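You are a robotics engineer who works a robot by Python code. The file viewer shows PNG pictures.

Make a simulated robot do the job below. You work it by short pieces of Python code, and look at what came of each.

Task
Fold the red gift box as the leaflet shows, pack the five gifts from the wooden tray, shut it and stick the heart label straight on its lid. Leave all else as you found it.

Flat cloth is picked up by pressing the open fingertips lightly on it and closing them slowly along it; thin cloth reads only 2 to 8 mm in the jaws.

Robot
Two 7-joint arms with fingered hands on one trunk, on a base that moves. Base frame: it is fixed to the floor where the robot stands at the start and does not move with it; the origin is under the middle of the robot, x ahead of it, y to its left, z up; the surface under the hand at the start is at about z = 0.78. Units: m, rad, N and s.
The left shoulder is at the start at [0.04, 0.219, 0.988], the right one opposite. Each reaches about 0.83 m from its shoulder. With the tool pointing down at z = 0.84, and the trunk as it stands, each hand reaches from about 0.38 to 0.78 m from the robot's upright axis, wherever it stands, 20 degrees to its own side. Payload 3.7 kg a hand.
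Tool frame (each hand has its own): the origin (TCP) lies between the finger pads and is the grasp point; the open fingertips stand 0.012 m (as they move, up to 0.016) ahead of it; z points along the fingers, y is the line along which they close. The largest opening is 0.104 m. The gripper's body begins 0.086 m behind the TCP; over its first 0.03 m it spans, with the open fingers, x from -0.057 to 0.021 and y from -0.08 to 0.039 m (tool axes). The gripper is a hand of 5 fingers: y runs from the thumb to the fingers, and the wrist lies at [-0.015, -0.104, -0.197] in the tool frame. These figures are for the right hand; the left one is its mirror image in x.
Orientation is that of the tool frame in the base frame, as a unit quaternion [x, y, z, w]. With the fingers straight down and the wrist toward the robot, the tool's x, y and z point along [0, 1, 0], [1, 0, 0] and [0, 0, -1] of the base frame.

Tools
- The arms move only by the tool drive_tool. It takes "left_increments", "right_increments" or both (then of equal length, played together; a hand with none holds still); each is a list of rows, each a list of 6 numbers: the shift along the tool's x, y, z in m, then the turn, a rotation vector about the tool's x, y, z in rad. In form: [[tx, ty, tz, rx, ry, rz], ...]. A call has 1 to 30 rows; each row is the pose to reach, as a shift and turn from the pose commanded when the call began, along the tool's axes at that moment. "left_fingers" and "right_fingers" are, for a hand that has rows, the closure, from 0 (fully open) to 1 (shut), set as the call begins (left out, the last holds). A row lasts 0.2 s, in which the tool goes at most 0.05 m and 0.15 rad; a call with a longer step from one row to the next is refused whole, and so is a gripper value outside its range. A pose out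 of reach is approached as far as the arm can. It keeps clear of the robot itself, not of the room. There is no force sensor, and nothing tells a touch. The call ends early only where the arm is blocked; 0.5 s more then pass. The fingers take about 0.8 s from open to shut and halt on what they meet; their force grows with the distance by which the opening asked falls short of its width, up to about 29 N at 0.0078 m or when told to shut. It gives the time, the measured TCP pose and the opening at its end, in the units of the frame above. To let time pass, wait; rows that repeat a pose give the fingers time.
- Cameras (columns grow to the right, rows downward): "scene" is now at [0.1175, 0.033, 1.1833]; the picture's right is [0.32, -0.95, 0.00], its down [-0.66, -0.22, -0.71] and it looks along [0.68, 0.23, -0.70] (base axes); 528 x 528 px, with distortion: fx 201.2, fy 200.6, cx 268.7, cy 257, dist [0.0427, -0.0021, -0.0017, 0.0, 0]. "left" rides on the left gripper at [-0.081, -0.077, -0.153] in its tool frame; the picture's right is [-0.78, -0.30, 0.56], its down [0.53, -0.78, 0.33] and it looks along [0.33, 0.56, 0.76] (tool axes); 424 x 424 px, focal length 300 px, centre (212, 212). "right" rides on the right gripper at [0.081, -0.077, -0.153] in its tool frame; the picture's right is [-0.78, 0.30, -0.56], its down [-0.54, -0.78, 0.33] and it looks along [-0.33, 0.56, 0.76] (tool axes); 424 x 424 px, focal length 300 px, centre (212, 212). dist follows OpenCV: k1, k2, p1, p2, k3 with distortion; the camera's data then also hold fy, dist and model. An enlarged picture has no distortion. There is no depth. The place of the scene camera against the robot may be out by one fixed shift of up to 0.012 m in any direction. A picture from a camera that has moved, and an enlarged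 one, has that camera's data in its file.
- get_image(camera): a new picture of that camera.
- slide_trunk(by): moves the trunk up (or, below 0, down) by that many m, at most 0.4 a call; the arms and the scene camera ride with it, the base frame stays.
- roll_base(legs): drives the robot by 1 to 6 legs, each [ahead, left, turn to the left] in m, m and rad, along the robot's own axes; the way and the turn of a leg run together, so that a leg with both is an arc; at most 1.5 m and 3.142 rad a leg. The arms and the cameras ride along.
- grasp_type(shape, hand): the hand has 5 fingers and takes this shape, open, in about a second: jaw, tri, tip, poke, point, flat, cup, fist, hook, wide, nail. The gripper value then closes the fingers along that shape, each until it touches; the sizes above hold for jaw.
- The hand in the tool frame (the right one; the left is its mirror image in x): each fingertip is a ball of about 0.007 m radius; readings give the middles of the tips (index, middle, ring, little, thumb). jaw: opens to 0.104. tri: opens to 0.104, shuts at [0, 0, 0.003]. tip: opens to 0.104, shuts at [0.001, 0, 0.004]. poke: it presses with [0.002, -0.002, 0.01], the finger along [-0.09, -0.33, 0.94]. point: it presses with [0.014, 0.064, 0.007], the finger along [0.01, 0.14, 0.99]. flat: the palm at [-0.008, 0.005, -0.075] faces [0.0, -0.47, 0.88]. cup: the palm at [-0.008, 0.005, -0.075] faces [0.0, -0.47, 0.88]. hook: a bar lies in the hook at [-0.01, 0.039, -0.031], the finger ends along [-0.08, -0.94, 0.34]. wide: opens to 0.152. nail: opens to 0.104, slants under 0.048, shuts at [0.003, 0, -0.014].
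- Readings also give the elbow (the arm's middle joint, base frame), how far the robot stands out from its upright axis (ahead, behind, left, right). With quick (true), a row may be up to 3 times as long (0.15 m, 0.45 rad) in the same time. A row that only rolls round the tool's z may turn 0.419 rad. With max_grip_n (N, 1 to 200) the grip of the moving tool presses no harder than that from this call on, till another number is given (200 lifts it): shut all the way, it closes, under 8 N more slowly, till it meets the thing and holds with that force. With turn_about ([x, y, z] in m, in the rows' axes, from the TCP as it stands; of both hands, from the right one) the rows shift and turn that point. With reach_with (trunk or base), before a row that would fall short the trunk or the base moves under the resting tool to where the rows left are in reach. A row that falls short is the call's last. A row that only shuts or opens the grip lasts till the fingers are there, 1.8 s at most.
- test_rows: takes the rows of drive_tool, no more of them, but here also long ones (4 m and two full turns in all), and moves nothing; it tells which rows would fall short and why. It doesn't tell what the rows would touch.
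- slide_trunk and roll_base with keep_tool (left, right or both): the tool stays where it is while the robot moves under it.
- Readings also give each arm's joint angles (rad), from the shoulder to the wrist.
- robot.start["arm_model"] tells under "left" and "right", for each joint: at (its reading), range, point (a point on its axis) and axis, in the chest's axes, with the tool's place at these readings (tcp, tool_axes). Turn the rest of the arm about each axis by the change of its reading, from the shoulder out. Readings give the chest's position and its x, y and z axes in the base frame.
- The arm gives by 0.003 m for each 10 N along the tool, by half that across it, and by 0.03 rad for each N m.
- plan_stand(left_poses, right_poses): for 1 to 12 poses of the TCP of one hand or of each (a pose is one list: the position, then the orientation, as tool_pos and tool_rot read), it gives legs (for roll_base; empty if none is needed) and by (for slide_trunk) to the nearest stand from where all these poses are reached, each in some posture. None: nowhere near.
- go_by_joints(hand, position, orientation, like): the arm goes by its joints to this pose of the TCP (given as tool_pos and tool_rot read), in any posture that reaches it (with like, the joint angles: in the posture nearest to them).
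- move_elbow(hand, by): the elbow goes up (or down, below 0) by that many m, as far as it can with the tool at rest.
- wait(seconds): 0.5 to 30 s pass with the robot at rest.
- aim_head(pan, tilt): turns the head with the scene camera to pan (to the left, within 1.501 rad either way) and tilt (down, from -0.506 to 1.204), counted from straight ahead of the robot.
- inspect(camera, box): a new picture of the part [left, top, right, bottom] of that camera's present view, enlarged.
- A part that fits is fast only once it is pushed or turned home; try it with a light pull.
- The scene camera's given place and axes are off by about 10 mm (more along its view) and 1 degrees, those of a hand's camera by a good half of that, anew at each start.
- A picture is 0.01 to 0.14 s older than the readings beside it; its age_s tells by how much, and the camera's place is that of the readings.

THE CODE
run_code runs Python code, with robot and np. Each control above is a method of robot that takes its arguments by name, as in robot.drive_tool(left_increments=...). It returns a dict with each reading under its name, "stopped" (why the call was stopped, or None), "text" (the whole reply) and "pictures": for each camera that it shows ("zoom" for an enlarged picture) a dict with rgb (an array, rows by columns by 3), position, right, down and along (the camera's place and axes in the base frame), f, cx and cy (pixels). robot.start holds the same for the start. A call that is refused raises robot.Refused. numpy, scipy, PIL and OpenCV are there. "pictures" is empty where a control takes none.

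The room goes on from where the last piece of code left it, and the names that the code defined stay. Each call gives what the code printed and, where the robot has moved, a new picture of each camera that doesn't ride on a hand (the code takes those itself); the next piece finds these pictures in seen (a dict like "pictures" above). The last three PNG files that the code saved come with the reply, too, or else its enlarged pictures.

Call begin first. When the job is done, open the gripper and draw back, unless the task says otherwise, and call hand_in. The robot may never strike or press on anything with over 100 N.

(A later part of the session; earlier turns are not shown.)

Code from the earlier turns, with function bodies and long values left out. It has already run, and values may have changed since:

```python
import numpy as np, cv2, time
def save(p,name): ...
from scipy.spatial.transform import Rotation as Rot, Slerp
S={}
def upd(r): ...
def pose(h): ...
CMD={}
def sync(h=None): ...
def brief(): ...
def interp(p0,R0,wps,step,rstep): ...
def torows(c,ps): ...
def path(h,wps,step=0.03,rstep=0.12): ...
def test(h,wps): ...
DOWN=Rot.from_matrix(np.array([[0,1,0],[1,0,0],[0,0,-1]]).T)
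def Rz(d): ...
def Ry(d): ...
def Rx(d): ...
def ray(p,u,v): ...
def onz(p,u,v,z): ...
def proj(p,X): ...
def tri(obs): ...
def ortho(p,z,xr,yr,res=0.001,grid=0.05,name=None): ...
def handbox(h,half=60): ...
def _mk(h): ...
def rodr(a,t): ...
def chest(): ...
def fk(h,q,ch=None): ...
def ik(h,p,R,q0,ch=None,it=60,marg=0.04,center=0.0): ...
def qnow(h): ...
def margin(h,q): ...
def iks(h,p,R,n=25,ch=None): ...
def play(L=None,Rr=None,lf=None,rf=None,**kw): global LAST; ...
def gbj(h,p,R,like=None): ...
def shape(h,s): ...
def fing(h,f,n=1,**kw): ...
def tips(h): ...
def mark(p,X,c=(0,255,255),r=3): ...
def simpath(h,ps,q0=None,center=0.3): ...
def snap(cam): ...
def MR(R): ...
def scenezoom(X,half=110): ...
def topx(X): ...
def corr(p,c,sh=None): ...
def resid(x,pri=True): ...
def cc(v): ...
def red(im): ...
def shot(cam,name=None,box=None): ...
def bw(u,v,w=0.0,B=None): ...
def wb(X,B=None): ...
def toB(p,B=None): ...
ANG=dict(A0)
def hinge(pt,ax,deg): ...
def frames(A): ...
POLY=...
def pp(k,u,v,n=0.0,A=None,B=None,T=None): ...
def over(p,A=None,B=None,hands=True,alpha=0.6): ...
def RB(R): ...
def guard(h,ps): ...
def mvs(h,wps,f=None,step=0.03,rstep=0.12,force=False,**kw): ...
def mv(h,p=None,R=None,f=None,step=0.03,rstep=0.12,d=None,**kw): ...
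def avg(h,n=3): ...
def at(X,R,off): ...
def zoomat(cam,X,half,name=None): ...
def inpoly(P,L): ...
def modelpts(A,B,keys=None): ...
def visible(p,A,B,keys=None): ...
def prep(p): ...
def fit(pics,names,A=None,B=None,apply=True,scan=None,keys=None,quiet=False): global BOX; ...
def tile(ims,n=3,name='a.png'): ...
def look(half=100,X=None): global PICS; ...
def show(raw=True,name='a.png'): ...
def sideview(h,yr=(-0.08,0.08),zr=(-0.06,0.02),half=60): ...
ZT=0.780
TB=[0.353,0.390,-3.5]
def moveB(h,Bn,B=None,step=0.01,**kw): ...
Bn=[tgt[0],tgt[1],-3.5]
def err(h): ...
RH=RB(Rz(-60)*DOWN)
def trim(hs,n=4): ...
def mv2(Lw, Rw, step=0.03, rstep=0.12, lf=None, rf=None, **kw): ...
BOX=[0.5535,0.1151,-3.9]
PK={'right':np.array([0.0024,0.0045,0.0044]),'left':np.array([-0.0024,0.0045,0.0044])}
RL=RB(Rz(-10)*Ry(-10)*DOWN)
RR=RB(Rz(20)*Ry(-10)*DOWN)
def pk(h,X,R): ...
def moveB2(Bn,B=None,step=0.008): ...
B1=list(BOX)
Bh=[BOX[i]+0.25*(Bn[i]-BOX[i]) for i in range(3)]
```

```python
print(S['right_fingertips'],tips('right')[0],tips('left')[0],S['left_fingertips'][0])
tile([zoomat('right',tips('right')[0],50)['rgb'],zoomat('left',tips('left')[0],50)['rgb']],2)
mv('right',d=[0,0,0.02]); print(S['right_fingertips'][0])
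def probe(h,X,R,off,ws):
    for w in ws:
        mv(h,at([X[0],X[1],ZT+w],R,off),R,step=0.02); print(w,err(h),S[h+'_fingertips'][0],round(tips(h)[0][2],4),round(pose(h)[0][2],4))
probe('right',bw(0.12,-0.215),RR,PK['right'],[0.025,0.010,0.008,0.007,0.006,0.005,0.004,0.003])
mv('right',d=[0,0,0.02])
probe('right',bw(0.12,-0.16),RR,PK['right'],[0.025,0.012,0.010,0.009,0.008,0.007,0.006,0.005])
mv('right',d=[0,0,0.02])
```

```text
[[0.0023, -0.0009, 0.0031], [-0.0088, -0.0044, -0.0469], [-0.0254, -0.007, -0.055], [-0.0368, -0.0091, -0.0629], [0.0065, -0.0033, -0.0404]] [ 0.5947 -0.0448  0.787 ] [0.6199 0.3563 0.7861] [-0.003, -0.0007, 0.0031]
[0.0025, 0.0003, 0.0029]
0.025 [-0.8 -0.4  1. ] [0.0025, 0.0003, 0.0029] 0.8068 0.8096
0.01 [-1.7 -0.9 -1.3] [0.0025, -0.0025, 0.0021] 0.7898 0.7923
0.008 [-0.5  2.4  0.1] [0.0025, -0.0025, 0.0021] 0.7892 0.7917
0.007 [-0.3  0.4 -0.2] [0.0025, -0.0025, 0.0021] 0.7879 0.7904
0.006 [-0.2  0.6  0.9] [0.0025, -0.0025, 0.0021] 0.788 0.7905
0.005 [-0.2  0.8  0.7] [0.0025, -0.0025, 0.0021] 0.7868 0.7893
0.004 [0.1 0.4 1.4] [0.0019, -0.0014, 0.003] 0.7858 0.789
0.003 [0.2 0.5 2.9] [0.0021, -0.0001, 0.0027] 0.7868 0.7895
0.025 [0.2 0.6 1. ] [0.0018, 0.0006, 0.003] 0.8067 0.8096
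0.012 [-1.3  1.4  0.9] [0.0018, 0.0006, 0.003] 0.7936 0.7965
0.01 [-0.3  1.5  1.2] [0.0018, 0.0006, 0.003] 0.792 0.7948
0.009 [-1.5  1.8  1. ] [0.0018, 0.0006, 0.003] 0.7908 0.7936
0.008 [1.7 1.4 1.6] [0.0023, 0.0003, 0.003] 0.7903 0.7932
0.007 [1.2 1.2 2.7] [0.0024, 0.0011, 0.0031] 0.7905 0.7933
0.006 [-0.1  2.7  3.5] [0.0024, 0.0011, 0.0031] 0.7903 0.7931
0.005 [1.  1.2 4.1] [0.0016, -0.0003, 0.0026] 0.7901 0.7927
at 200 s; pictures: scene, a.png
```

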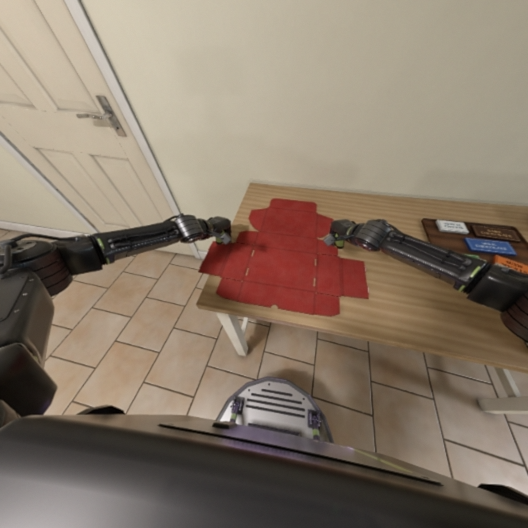

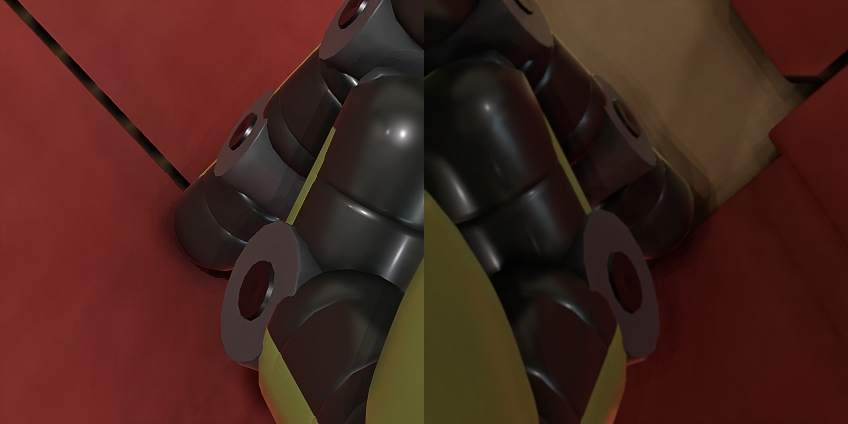

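```python
ZT=0.7797
look(115); fit(PICS,['x','y','yaw'])
PK={'right':np.array([0.002,0.0,0.003]),'left':np.array([-0.002,0.0,0.003])}
mvs('right',[pk('right',bw(0.092,-0.225,0.025),RR),pk('right',bw(0.092,-0.225,0.0062),RR),pk('right',bw(0.083,-0.225,0.0062),RR)],step=0.012)
print(wb(tips('left')[0]),wb(tips('right')[0]))
d=Bn[0]-BOX[0]+0.009
Bh=[BOX[0]+d,BOX[1]-d*0.06,-3.5]
moveB2(Bh); brief()
look(115)
fit(PICS,['x','y','yaw'],B=Bh); print(Bh); show()
```

```text
fit {'x': 527.0, 'y': 142.6, 'yaw': -3.0} inl 0.91
[0.0818 0.2207 0.0082] [ 0.0794 -0.2245  0.0068]
t=204.6 
 left: p=[0.5409 0.3647 0.7912] z=[ 0.17 -0.05 -0.98] y=[ 0.95 -0.24  0.17] err=[-1.1  0.8  0.8]mm 0.2deg w=0.0 el=[0.2057, 0.5961, 1.0728]
 right: p=[ 0.5156 -0.0811  0.7909] z=[ 0.17  0.05 -0.98] y=[0.95 0.26 0.18] err=[-0.5  3.2  2. ]mm 0.3deg w=0.0002 el=[0.2035, -0.351, 1.0498]
fit {'x': 451.4, 'y': 146.8, 'yaw': -2.9} inl 0.89
[np.float64(0.4469589277781115), np.float64(0.14742578695350572), -3.5]
at 205 s; pictures: scene, a.png
```

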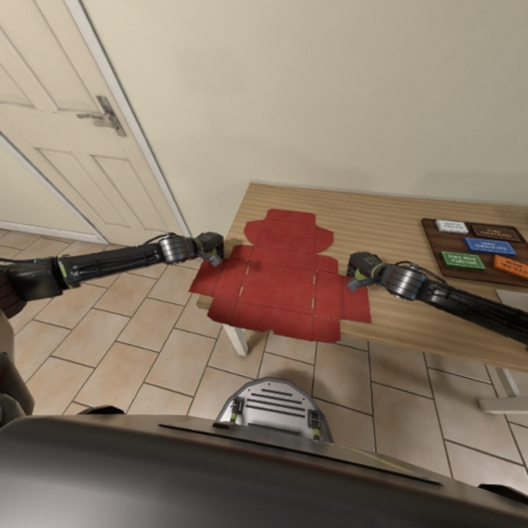

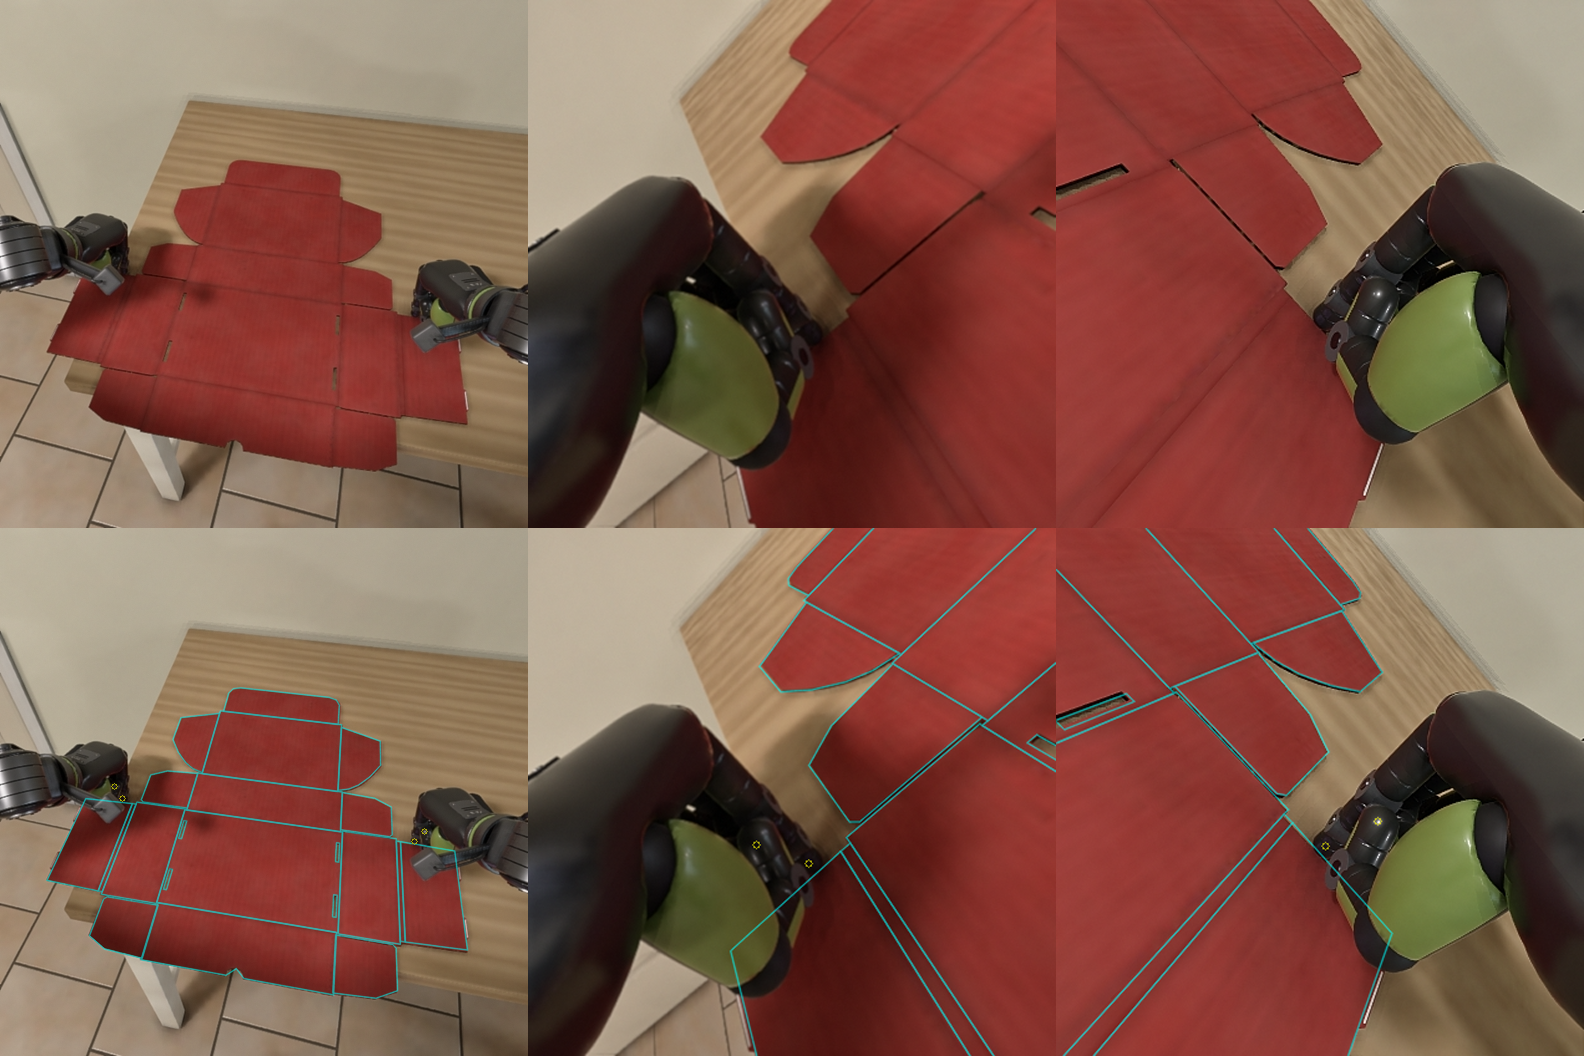

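```python
mv2([(CMD['left'][0]+[0.005,0,0.12],None)],[(CMD['right'][0]+[0.005,0,0.12],None)])
ims=[]
for pan in(1.5,-1.5):
    upd(robot.aim_head(pan=pan,tilt=0.6)); ims.append(shot('scene')['rgb'])
upd(robot.aim_head(pan=0,tilt=0.85))
tile(ims,2)
```

```text
at 213 s; pictures: scene, a.png
```

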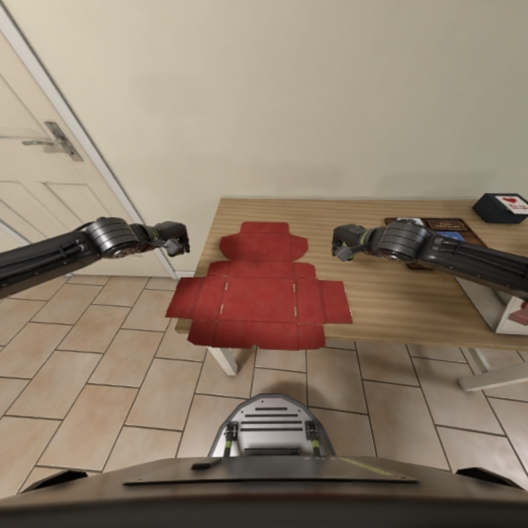

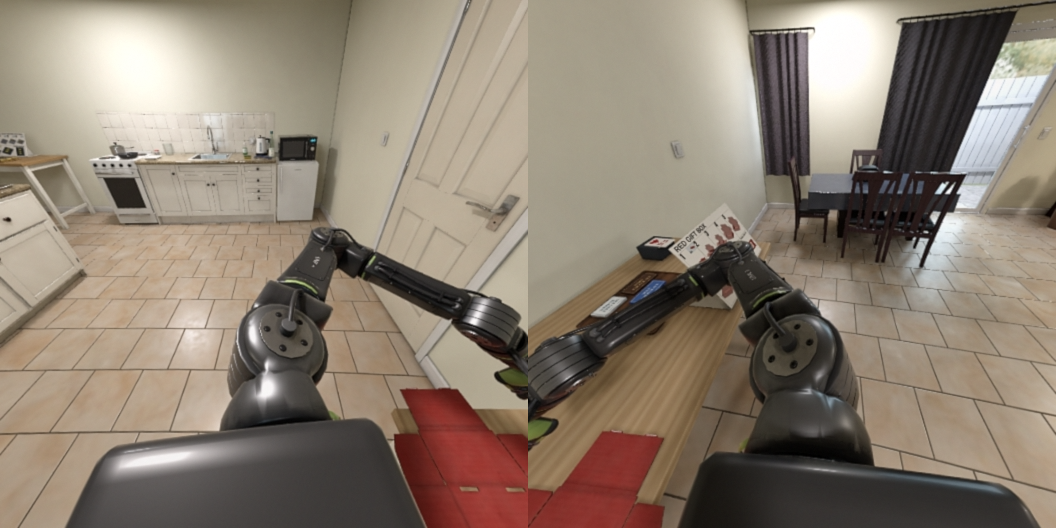

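```python
def base(a,l,t=0.0):
    r=upd(robot.roll_base(legs=[[a,l,t]])); sync(); print('base',r['stopped'],S['robot x, y, heading'])
def trunk(by):
    r=upd(robot.slide_trunk(by=by)); sync(); print('trunk',r['stopped'],S['chest position'])
def hsph(h,p=None,R=None,ft=None):
    if p is None: p,R=CMD[h]
    s=1 if h=='right' else -1; ft=np.array(S[h+'_fingertips'] if ft is None else ft)*[s,1,1]
    L=[(-.015,-.104,-.197,.05),(-.015,-.075,-.158,.042),(.085,-.083,-.162,.028),(.05,-.09,-.17,.012),(.03,-.09,-.17,.012)]
    for t in np.linspace(0,1,4):
        for x in(0.003,-0.016,-0.036): L.append((x,-.05+.07*t,-.128+.043*t,.02))
    def seg(a,b,r,n=4): return [(*(np.array(a)+(np.array(b)-np.array(a))*t),r) for t in np.linspace(0,1,n)]
    tb=np.array([0,-.04,-.098]); tm=tb+(ft[4]-tb)*0.4; L+=seg(tb,tm,.018,3)+seg(tm,ft[4],.009,5)
    for i,x in enumerate((.005,-.012,-.028,-.043)):
        m=np.array([x,.03,-.078]); d=ft[i]-m; l=np.linalg.norm(d)
        if ft[i][2]<-0.04 and ft[i][1]<0.01: L+=seg(m,(x,.031,-.031),.008)+seg((x,.031,-.031),(x,.003,-.031),.008,3)+seg((x,.003,-.031),ft[i],.008,2)
        else:
            bulge=np.sqrt(max(0.088**2-l**2,0))/2; k=m+d*0.5+np.array([0,d[2],-d[1]])/l*bulge; L+=seg(m,k,.008)+seg(k,ft[i],.0075)
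    L=np.array(L); return p+R.apply(L[:,:3]*[s,1,1]),L[:,3]
def hh(a=None,b=None):
    A,ra=hsph('left',*(a or CMD['left'])); B,rb=hsph('right',*(b or CMD['right']))
    return round(float((np.linalg.norm(A[:,None]-B[None],axis=2)-ra[:,None]-rb[None]).min()),3)
def hbox(h,pr=None,A=None,B=None,lim=0.012,ft=None):
    C,r=hsph(h,*(pr or CMD[h]),ft=ft); Cb=wb(C,B); T=frames(A or ANG); out={}
    for k,L in POLY.items():
        Ti=np.linalg.inv(T[k]); X=Cb@Ti[:3,:3].T+Ti[:3,3]; L=np.array(L); d2=np.full(len(X),9.)
        for a,b in zip(L,np.roll(L,-1,0)):
            t=np.clip((X[:,:2]-a)@(b-a)/((b-a)@(b-a)),0,1); d2=np.minimum(d2,np.linalg.norm(X[:,:2]-a-t[:,None]*(b-a),axis=1))
        d2[inpoly(X[:,:2],L)]=0; d=np.hypot(d2,np.maximum(np.abs(X[:,2]-0.0013)-0.0015,0))-r
        if d.min()<lim: out[k]=(round(float(d.min())*1000),int(d.argmin()))
    Ct=wb(C,TB); d=np.linalg.norm(np.c_[np.maximum(-Ct[:,0],0),np.maximum(Ct[:,1],0),np.maximum(np.abs(Ct[:,2]+0.015)-0.015,0)],axis=1)-r
    if d.min()<lim: out['table']=(round(float(d.min())*1000),int(d.argmin()))
    return out
base(-0.12,0.05)
shape('left','tip'); shape('right','nail')
look(115); fit(PICS,['x','y','yaw'])
RH=RB(Rz(-80)*DOWN)
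mv('left',bw(0.025,0.055,0.04),RH,f=0.45); print(trim('left'))
mv('left',bw(0.025,0.055,0.0125),step=0.01); print(err('left'))
TH=np.array([0.001,-0.030,-0.014])
def fpose(th,r=0.067,v=-0.05,n=-0.0105):
    A=dict(ANG,F=th); R=RB(Rz(12)*Ry(-30+15*min(th,90)/90)*DOWN); return at(pp('F',-0.0785-r,v,n,A),R,TH),R
p0,R0=fpose(0)
mv('right',p0+[-0.04,0,0.08],R0,f=0.56); print(trim('right'))
for th in(0,20,45,70,90,110,130): print(th,hbox('right',fpose(th),dict(ANG,F=th)),hh(None,fpose(th)),hbox('left',None,dict(ANG,F=th)))
print(simpath('right',path('right',[(p0+[-0.04,0,-0.006],R0),(p0+[0,0,-0.006],R0)]+[fpose(t) for t in range(0,131,10)])))
```

```text
base None [-0.1073, 0.1677, -0.008]
fit {'x': 448.0, 'y': 148.2, 'yaw': -3.0} inl 0.89
{'left': array([ 2.1, -0.7,  0.3])}
[-1.6 -0.8  2. ]
{'right': array([-0.6, -0.3,  0.3])}
0 {'F': (-9, 23)} 0.107 {'base': (-3, 24), 'table': (0, 24)}
20 {'F': (-9, 23)} 0.099 {'base': (-3, 24), 'table': (0, 24)}
45 {'F': (-4, 23)} 0.085 {'base': (-3, 24), 'table': (0, 24)}
70 {'F': (-1, 24)} 0.067 {'base': (-3, 24), 'table': (0, 24)}
90 {'F': (-1, 24)} 0.053 {'base': (-3, 24), 'table': (0, 24)}
110 {'F': (0, 24)} 0.045 {'base': (-3, 24), 'table': (0, 24)}
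130 {'F': (0, 24)} 0.038 {'base': (-3, 24), 'table': (0, 24)}
(True, 0.28, array([ 0.781 ,  0.4765, -1.0969,  1.8015,  0.1644, -1.2057,  1.0036]))
at 229 s; pictures: scene, 364_zoom.png
```

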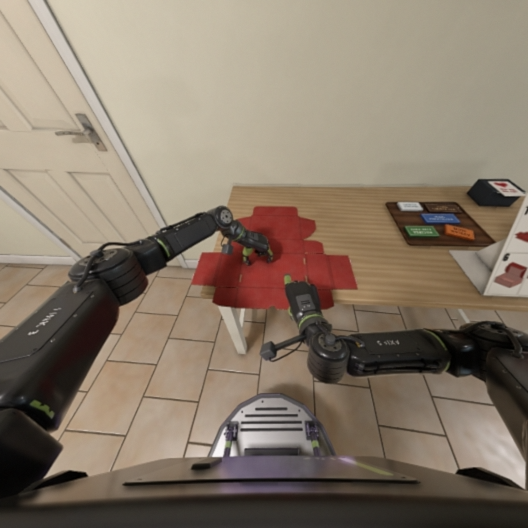

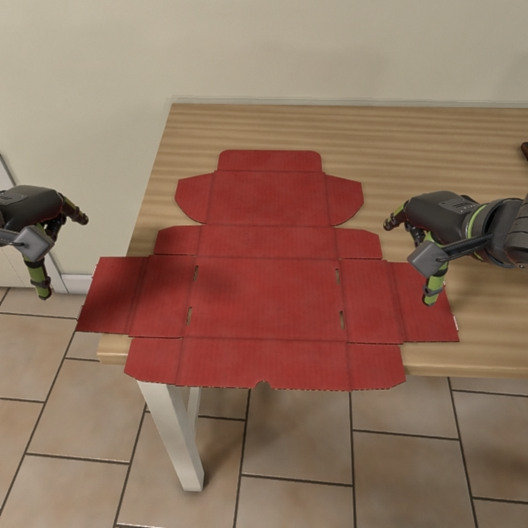

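```python
mv('left',d=[0,0,-0.001])
mvs('right',[(p0+[-0.035,0,-0.005],R0),(p0+[0,0,-0.005],R0)],step=0.015)
mvs('right',[fpose(t) for t in range(0,46,5)],step=0.01)
ANG['F']=45; look(115); fit(PICS,['x','y','yaw','F']); brief(); show()
```

```text
fit {'x': 449.9, 'y': 144.9, 'yaw': -2.1, 'F': 42.5} inl 0.74
t=234.2 
 left: p=[0.4766 0.2028 0.799 ] z=[ 0.  0. -1.] y=[ 0.13 -0.99 -0.  ] err=[0.7 1.  7.8]mm 0.5deg w=0.0557 el=[0.2283, 0.4487, 1.0614]
 right: p=[0.344  0.1086 0.819 ] z=[ 0.39  0.06 -0.92] y=[0.91 0.15 0.39] err=[-1.1 -1.  -2. ]mm 0.6deg w=0.0443 el=[0.1329, -0.2244, 0.9845]
at 234 s; pictures: scene, a.png
```

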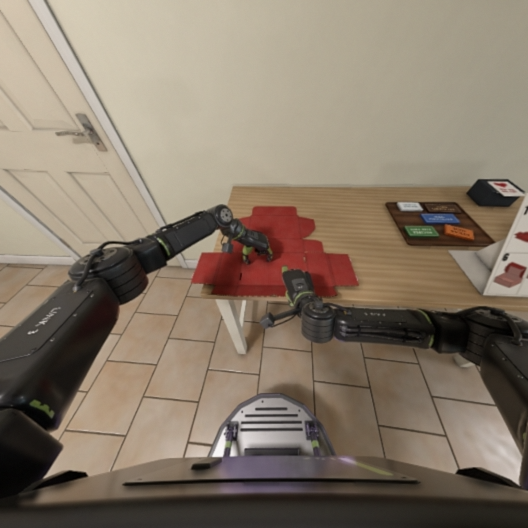

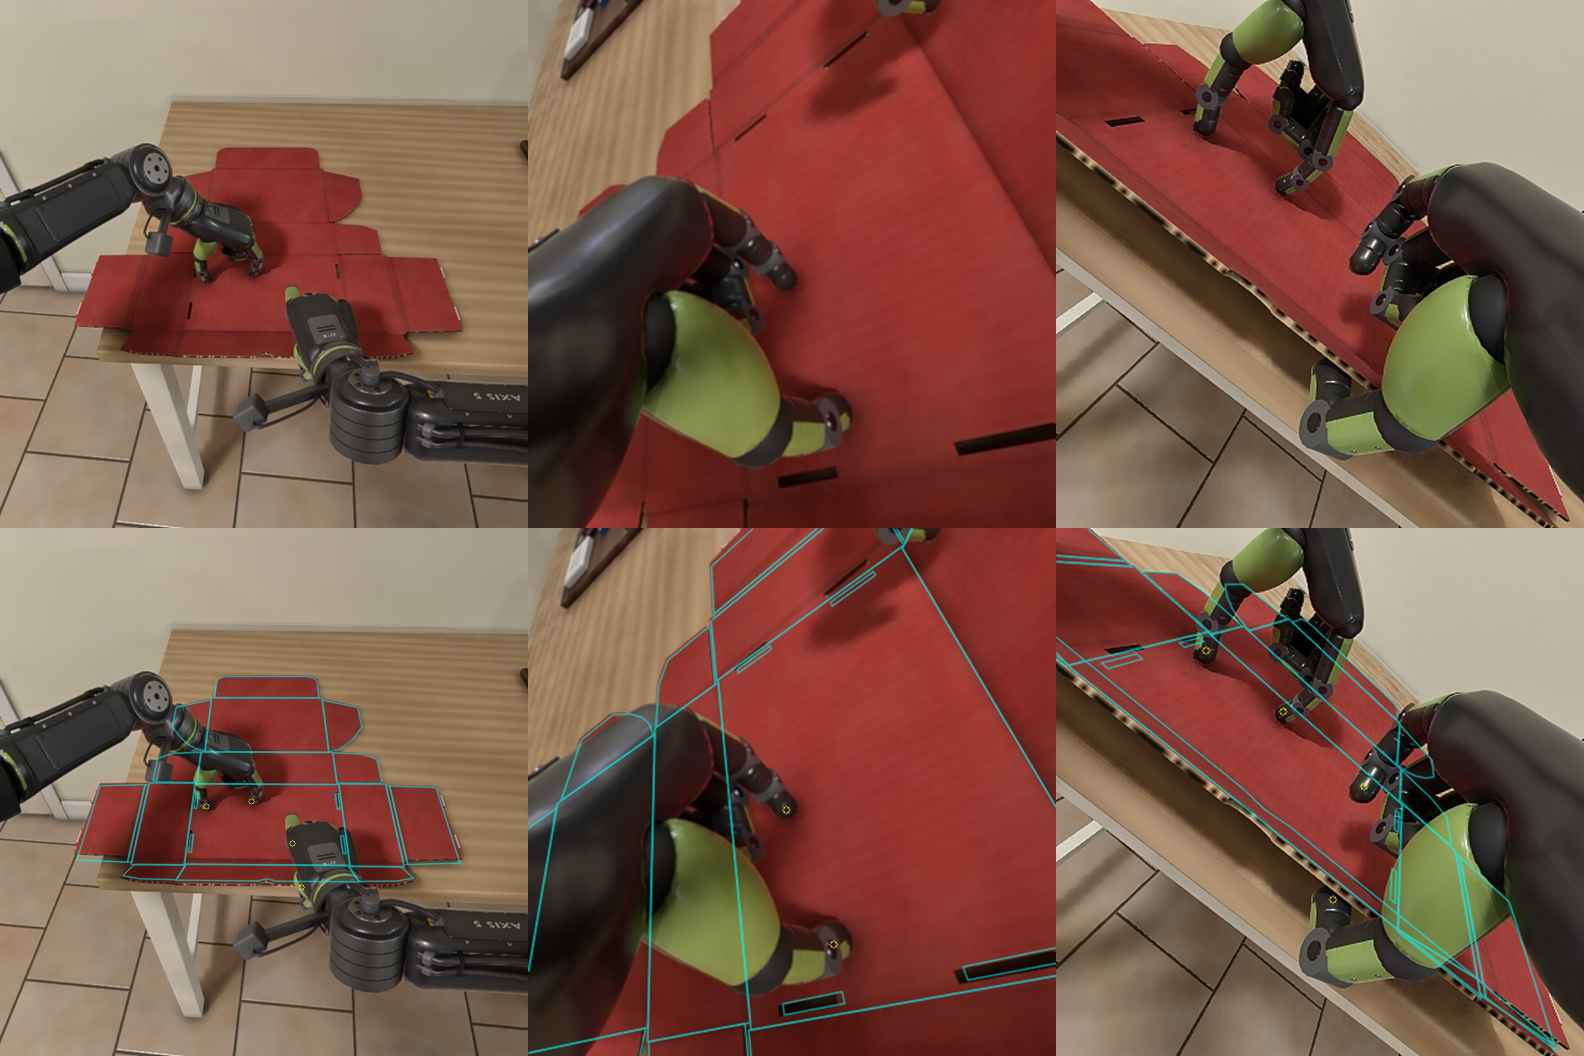

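```python
print(S['left_fingertips'],S['right_fingertips'][4],wb(tips('left')[[0,4]]))
mvs('right',[fpose(t) for t in range(40,-1,-10)],step=0.02)
ANG['F']=15; look(115); fit(PICS,['x','y','yaw']);fit(PICS,['x','y','yaw','F'],scan={'F':np.arange(0,46,2.)}); brief(); show()
```

```text
[[-0.0005, 0.0348, 0.0037], [0.0089, -0.0043, -0.0481], [0.025, -0.007, -0.0558], [0.0366, -0.0076, -0.0616], [-0.0001, -0.0363, 0.0031]] [0.0013, -0.0298, -0.0152] [[0.03   0.0245 0.0155]
 [0.0185 0.0946 0.0163]]
fit {'x': 452.0, 'y': 145.5, 'yaw': -1.5} inl 0.81
fit {'x': 452.1, 'y': 145.7, 'yaw': -1.6, 'F': 9.3} inl 0.84
t=235.7 
 left: p=[0.476  0.2012 0.7941] z=[ 0.  0. -1.] y=[ 0.13 -0.99 -0.  ] err=[ 0.1 -0.6  2.9]mm 0.3deg w=0.054 el=[0.2276, 0.4487, 1.0587]
 right: p=[0.3363 0.1054 0.7742] z=[ 0.5   0.09 -0.86] y=[0.85 0.15 0.5 ] err=[ 1.   0.6 -0.7]mm 0.3deg w=0.0454 el=[0.1054, -0.2233, 0.9608]
at 236 s; pictures: scene, a.png
```

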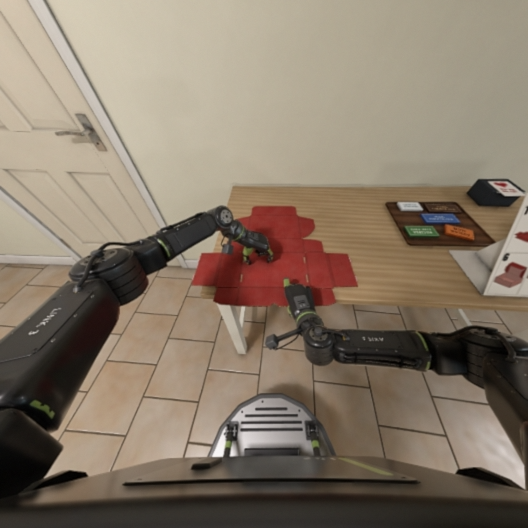

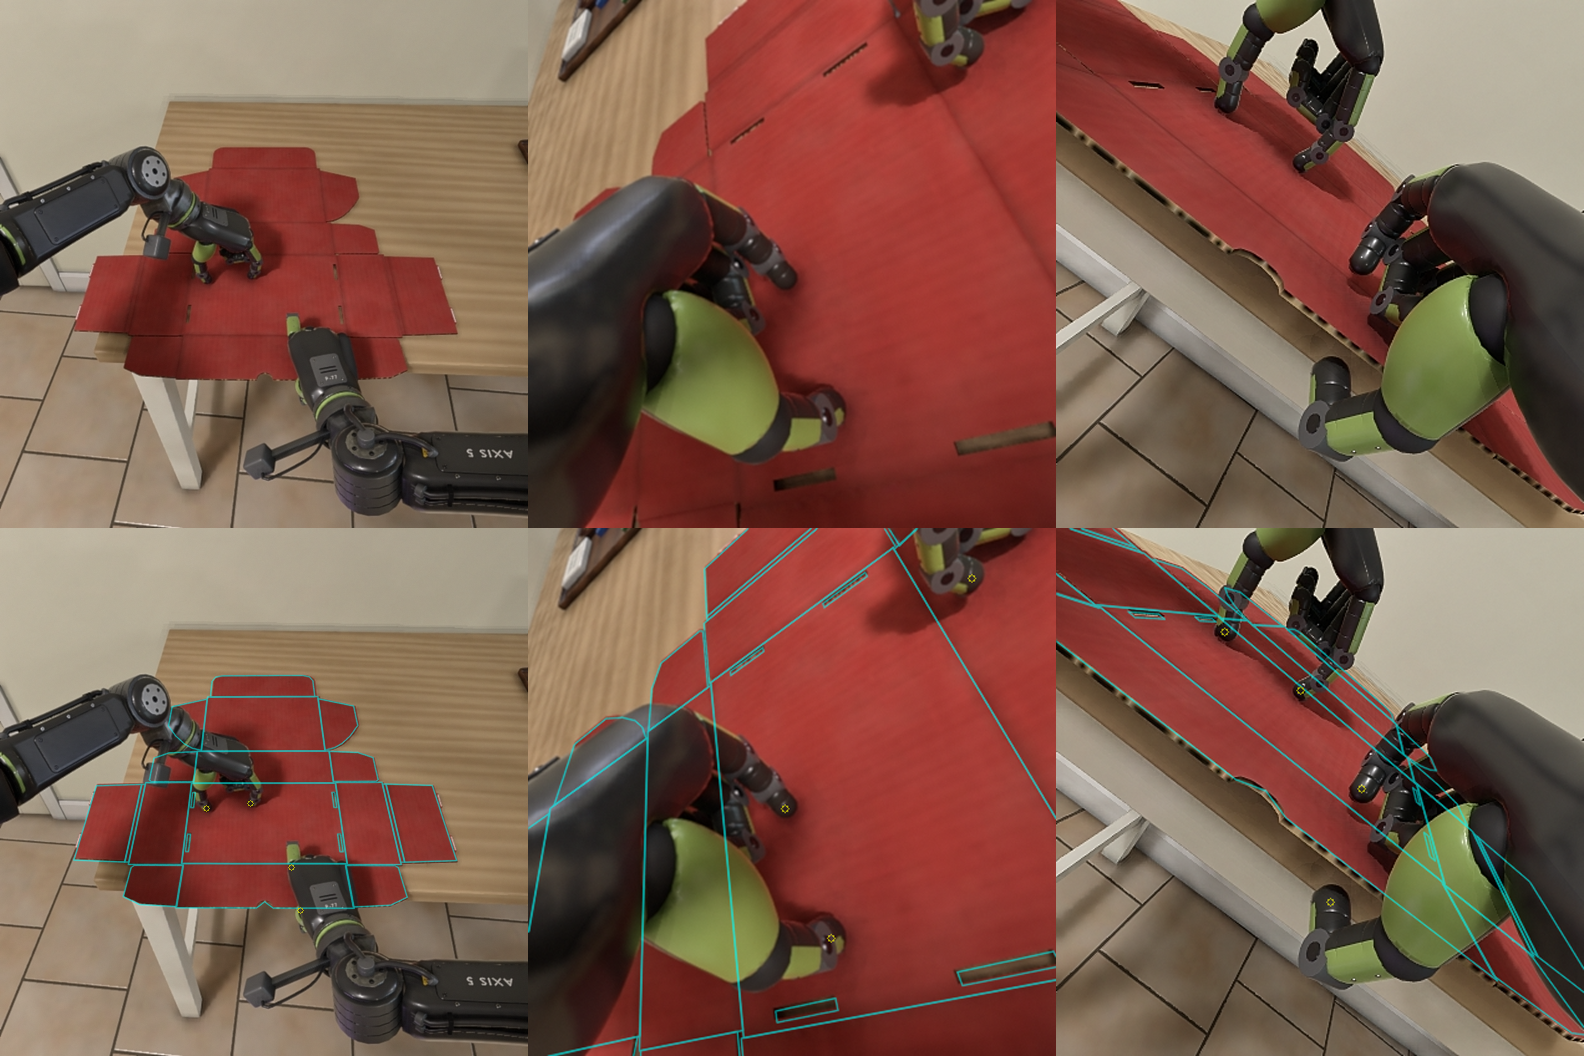

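```python
RH=RB(Rz(-85)*DOWN)
mv('left',d=[0,0,0.015]); mv('left',bw(-0.04,0.04,0.026),RH); mv('left',bw(-0.04,0.04,0.011),step=0.01); print(err('left'))
def fpose(th,r=0.067,v=-0.05,n=-0.0105):
    A=dict(ANG,F=th); R=RB(Rz(12)*Ry(-30+15*min(th,90)/90)*DOWN); return at(pp('F',-0.0785-r,v,n,A),R,TH),R
for th in(45,70,95): print(th,hh(None,fpose(th)),hbox('left',None,dict(ANG,F=th)))
mvs('right',[fpose(t) for t in range(5,96,6)],step=0.01)
ANG['F']=95; look(115); fit(PICS,['x','y','yaw','F']); brief(); P_=PICS
mvs('right',[fpose(t) for t in range(85,34,-10)],step=0.02)
look(115); fit(PICS,['x','y','yaw','F'],scan={'F':np.arange(30,96,3.)}); brief(); tile([over(p) for p in PICS]+[p['rgb'] for p in P_])
```

```text
[-1.5  0.8  2.6]
45 0.03 {'base': (-4, 24), 'table': (-1, 24)}
70 0.027 {'base': (-4, 24), 'table': (-1, 24)}
95 0.028 {'base': (-4, 24), 'F': (11, 19), 'table': (-1, 24)}
fit {'x': 465.5, 'y': 146.7, 'yaw': 3.1, 'F': 79.7} inl 0.84
t=242.1 
 left: p=[0.4128 0.1867 0.7943] z=[ 0.01 -0.   -1.  ] y=[ 0.05 -1.    0.  ] err=[-0.5 -0.1  3.6]mm 0.5deg w=0.0597 el=[0.2118, 0.4938, 1.057]
 right: p=[0.4    0.1038 0.8458] z=[ 0.26  0.05 -0.96] y=[0.95 0.18 0.26] err=[0.1 0.9 1.4]mm 0.4deg w=0.0445 el=[0.1624, -0.2178, 1.0212]
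fit {'x': 468.8, 'y': 147.8, 'yaw': 4.0, 'F': 46.0} inl 0.87
t=243.8 
 left: p=[0.4123 0.187  0.7942] z=[ 0.01 -0.   -1.  ] y=[ 0.05 -1.    0.  ] err=[-1.   0.2  3.5]mm 0.5deg w=0.0573 el=[0.2118, 0.4938, 1.057]
 right: p=[0.3622 0.0964 0.8104] z=[ 0.39  0.1  -0.91] y=[0.88 0.24 0.41] err=[ 0.9 -0.5 -1.4]mm 0.2deg w=0.0457 el=[0.1168, -0.2429, 0.9922]
at 244 s; pictures: scene, a.png
```

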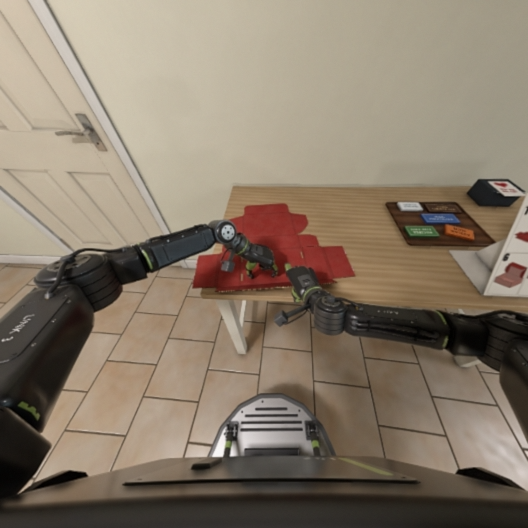

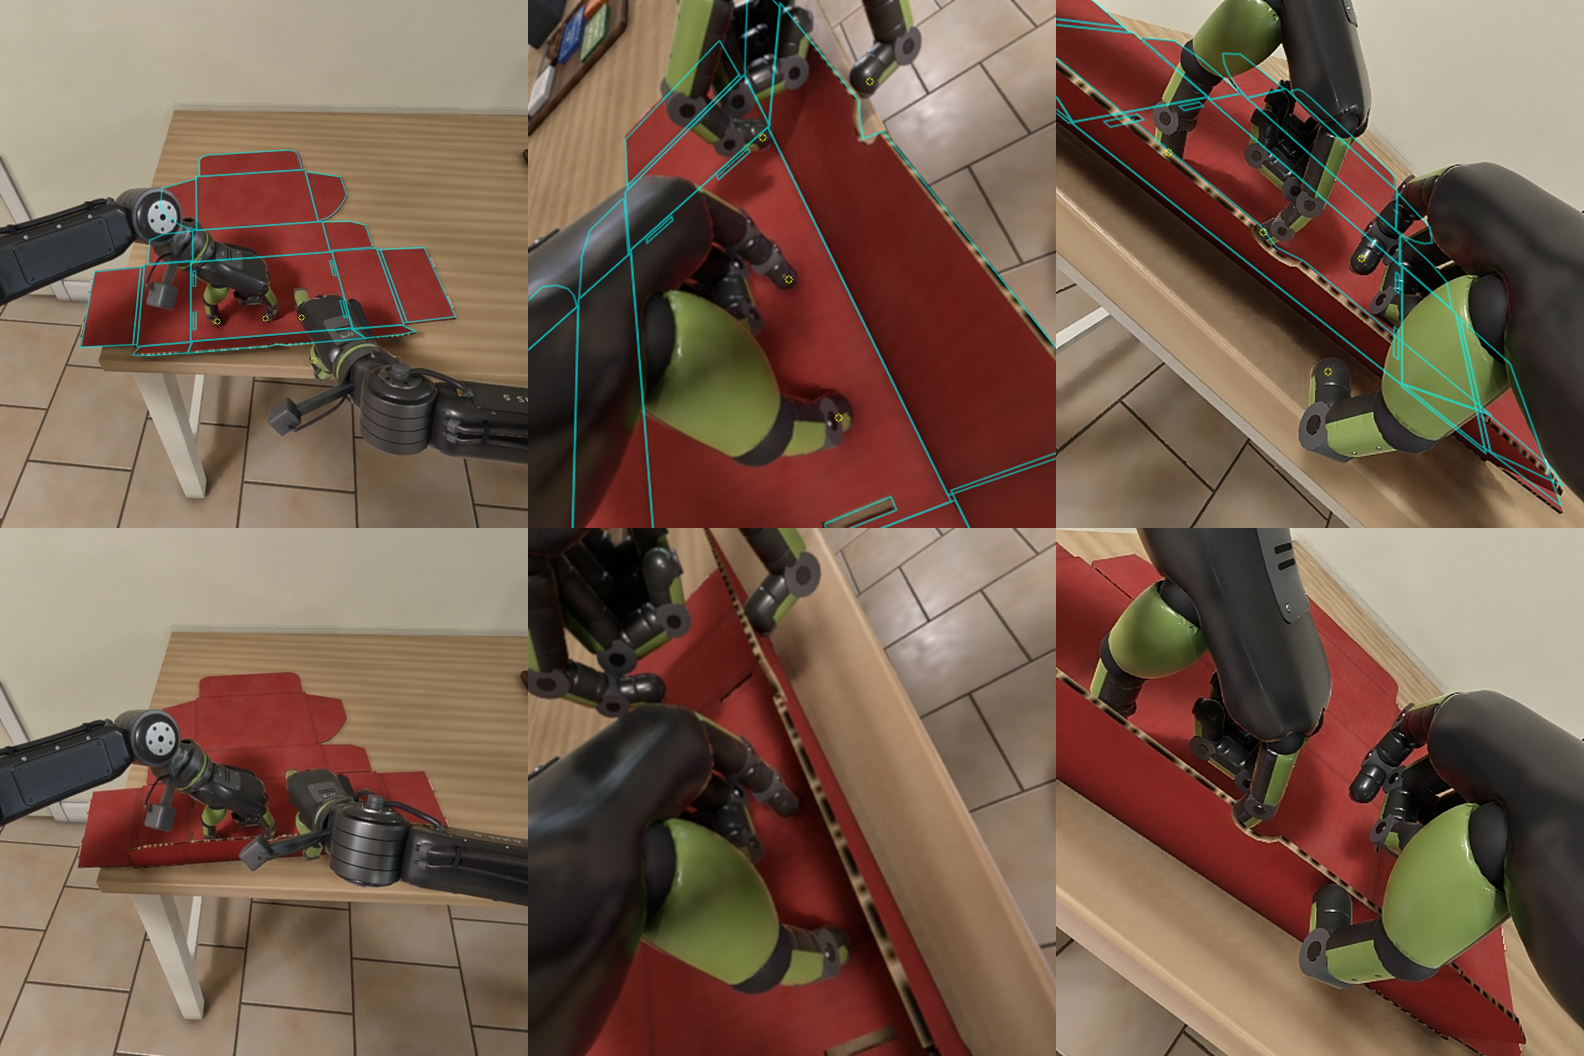

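```python
mv('right',d=[-0.05,0,0.0]); mv('right',d=[-0.03,0,0.08]); shape('right','point'); print(S['right_fingertips'])
PT={'right':np.array([0.0143,0.063,0.002]),'left':np.array([-0.0143,0.063,0.002])}
RH=RB(Ry(8)*Rz(-88)*DOWN)
mv('left',d=[0,0,0.015]); mv('left',bw(0.0,0.025,0.026),RH); mv('left',bw(0.0,0.025,0.0075),step=0.01); print(err('left'))
def fpose(th,r=0.065,v=0.025,n=-0.0105):
    A=dict(ANG,F=th); R=RB(Rz(12)*Ry(-45+15*np.clip(th-60,0,70)/70)*DOWN); return at(pp('F',-0.0785-r,v,n,A),R,PT['right']),R
for th in(35,45,70,95,120,135,145): print(th,hh(None,fpose(th)),hbox('left',None,dict(ANG,F=th)),hbox('right',fpose(th),dict(ANG,F=th)))
print(simpath('right',path('right',[fpose(t) for t in range(35,146,10)])))
```

```text
[[0.0146, 0.0642, 0.0005], [-0.0092, -0.0074, -0.0524], [-0.0252, -0.0093, -0.0598], [-0.037, -0.0106, -0.0618], [0.0178, 0.0316, -0.0276]]
[ 1.  -1.4  6. ]
35 0.128 {'base': (-7, 24), 'table': (-4, 24)} {'F': (0, 32)}
45 0.121 {'base': (-7, 24), 'table': (-4, 24)} {'F': (0, 32)}
70 0.099 {'base': (-7, 24), 'table': (-4, 24)} {'F': (0, 32)}
95 0.071 {'base': (-7, 24), 'table': (-4, 24)} {'F': (1, 32)}
120 0.045 {'base': (-7, 24), 'table': (-4, 24)} {'F': (1, 32)}
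135 0.036 {'base': (-7, 24), 'table': (-4, 24)} {'F': (1, 32)}
145 0.032 {'base': (-7, 24), 'F': (10, 19), 'table': (-4, 24)} {'F': (1, 32)}
(True, 0.13, array([ 0.5482,  0.5023, -1.1874,  1.879 , -0.3452, -0.9722,  1.2058]))
at 250 s; pictures: scene
```

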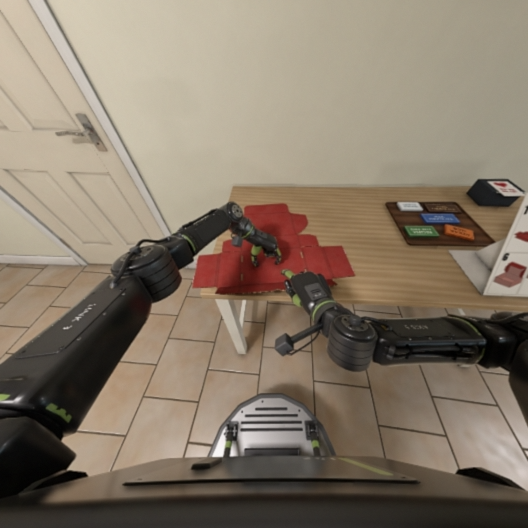

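```python
p0,R0=fpose(44,n=-0.014)
mvs('right',[(p0+[-0.03,0,0.03],R0),(p0+[-0.025,0,0],R0),(p0,R0)],step=0.02)
mvs('right',[fpose(t) for t in range(50,131,8)],step=0.01)
ANG['F']=125; look(115); fit(PICS,['x','y','yaw','F'],scan={'F':np.arange(90,136,3.)}); brief(); P_=[over(p) for p in PICS]; print(S['right_fingertips'][0])
mvs('right',[fpose(t) for t in range(120,59,-10)],step=0.02)
look(115); fit(PICS,['x','y','yaw','F'],scan={'F':np.arange(60,110,3.)}); brief(); tile([over(p) for p in PICS]+P_)
```

```text
fit {'x': 467.1, 'y': 149.1, 'yaw': 3.7, 'F': 124.3} inl 0.87
t=255.3 
 left: p=[0.4673 0.17   0.7944] z=[-0.13 -0.01 -0.99] y=[ 0.1  -0.99 -0.  ] err=[ 0.3 -2.7  7.2]mm 0.4deg w=0.0583 el=[0.2357, 0.3852, 1.0593]
 right: p=[0.3724 0.1423 0.811 ] z=[ 0.49  0.14 -0.86] y=[0.83 0.24 0.51] err=[-0.5  1.8  1.7]mm 0.4deg w=0.0 el=[0.1384, -0.21, 0.977]
[0.014, 0.0675, -0.0018]
fit {'x': 467.9, 'y': 149.2, 'yaw': 3.7, 'F': 63.7} inl 0.89
t=257.2 
 left: p=[0.4684 0.1713 0.7936] z=[-0.13 -0.   -0.99] y=[ 0.1  -0.99 -0.01] err=[ 1.4 -1.4  6.4]mm 0.6deg w=0.0539 el=[0.2357, 0.3812, 1.0606]
 right: p=[0.3059 0.1398 0.7967] z=[ 0.7   0.2  -0.68] y=[0.66 0.18 0.73] err=[ 0.7 -0.2  6.3]mm 1.8deg w=0.0 el=[0.0814, -0.2127, 0.9357]
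at 257 s; pictures: scene, a.png
```

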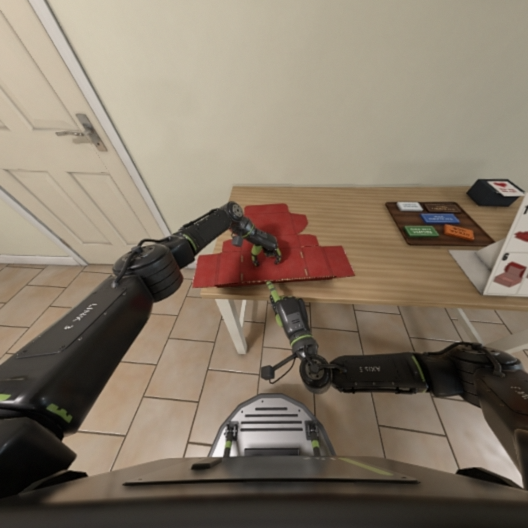

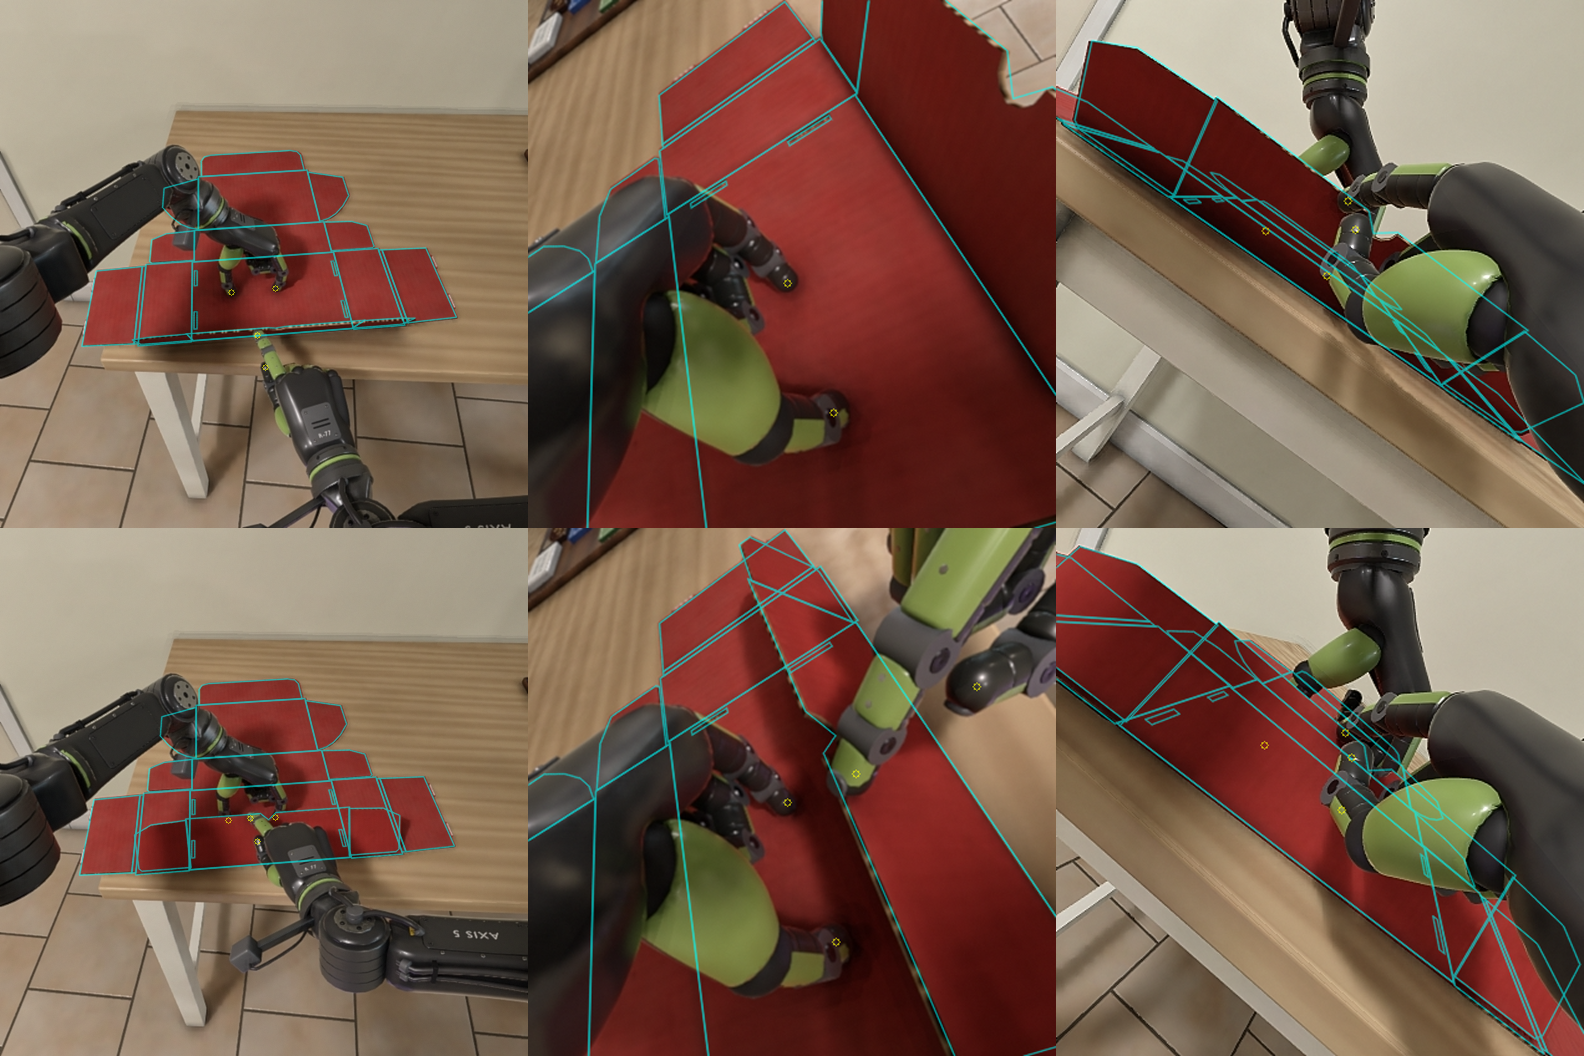

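```python
print(qnow('right'),hbox('right'))
mv('right',d=[-0.015,0,0.03]); mv('right',d=[0,0,0.03])
for i in range(3):
    look(115); fit(PICS,['x','y','yaw','F'],scan={'F':np.arange(40,110,3.)}); print(S['t']); upd(robot.wait(seconds=4))
brief(); show(False)
```

```text
[ 0.627  0.595 -1.695  1.981 -0.953 -1.257  1.763] {'F': (1, 32)}
fit {'x': 467.0, 'y': 149.4, 'yaw': 3.8, 'F': 69.8} inl 0.88
258.8
fit {'x': 467.1, 'y': 149.9, 'yaw': 3.6, 'F': 70.2} inl 0.9
262.8
fit {'x': 467.4, 'y': 149.2, 'yaw': 3.6, 'F': 70.4} inl 0.88
266.8
t=270.8 
 left: p=[0.4681 0.1698 0.7947] z=[-0.13 -0.01 -0.99] y=[ 0.1  -0.99 -0.  ] err=[ 1.1 -2.9  7.5]mm 0.4deg w=0.0576 el=[0.2317, 0.3863, 1.0598]
 right: p=[0.2899 0.1398 0.8485] z=[ 0.68  0.19 -0.71] y=[0.68 0.19 0.71] err=[-0.3 -0.2 -1.9]mm 0.2deg w=0.0 el=[0.088, -0.2223, 0.9457]
at 271 s; pictures: scene, a.png
```

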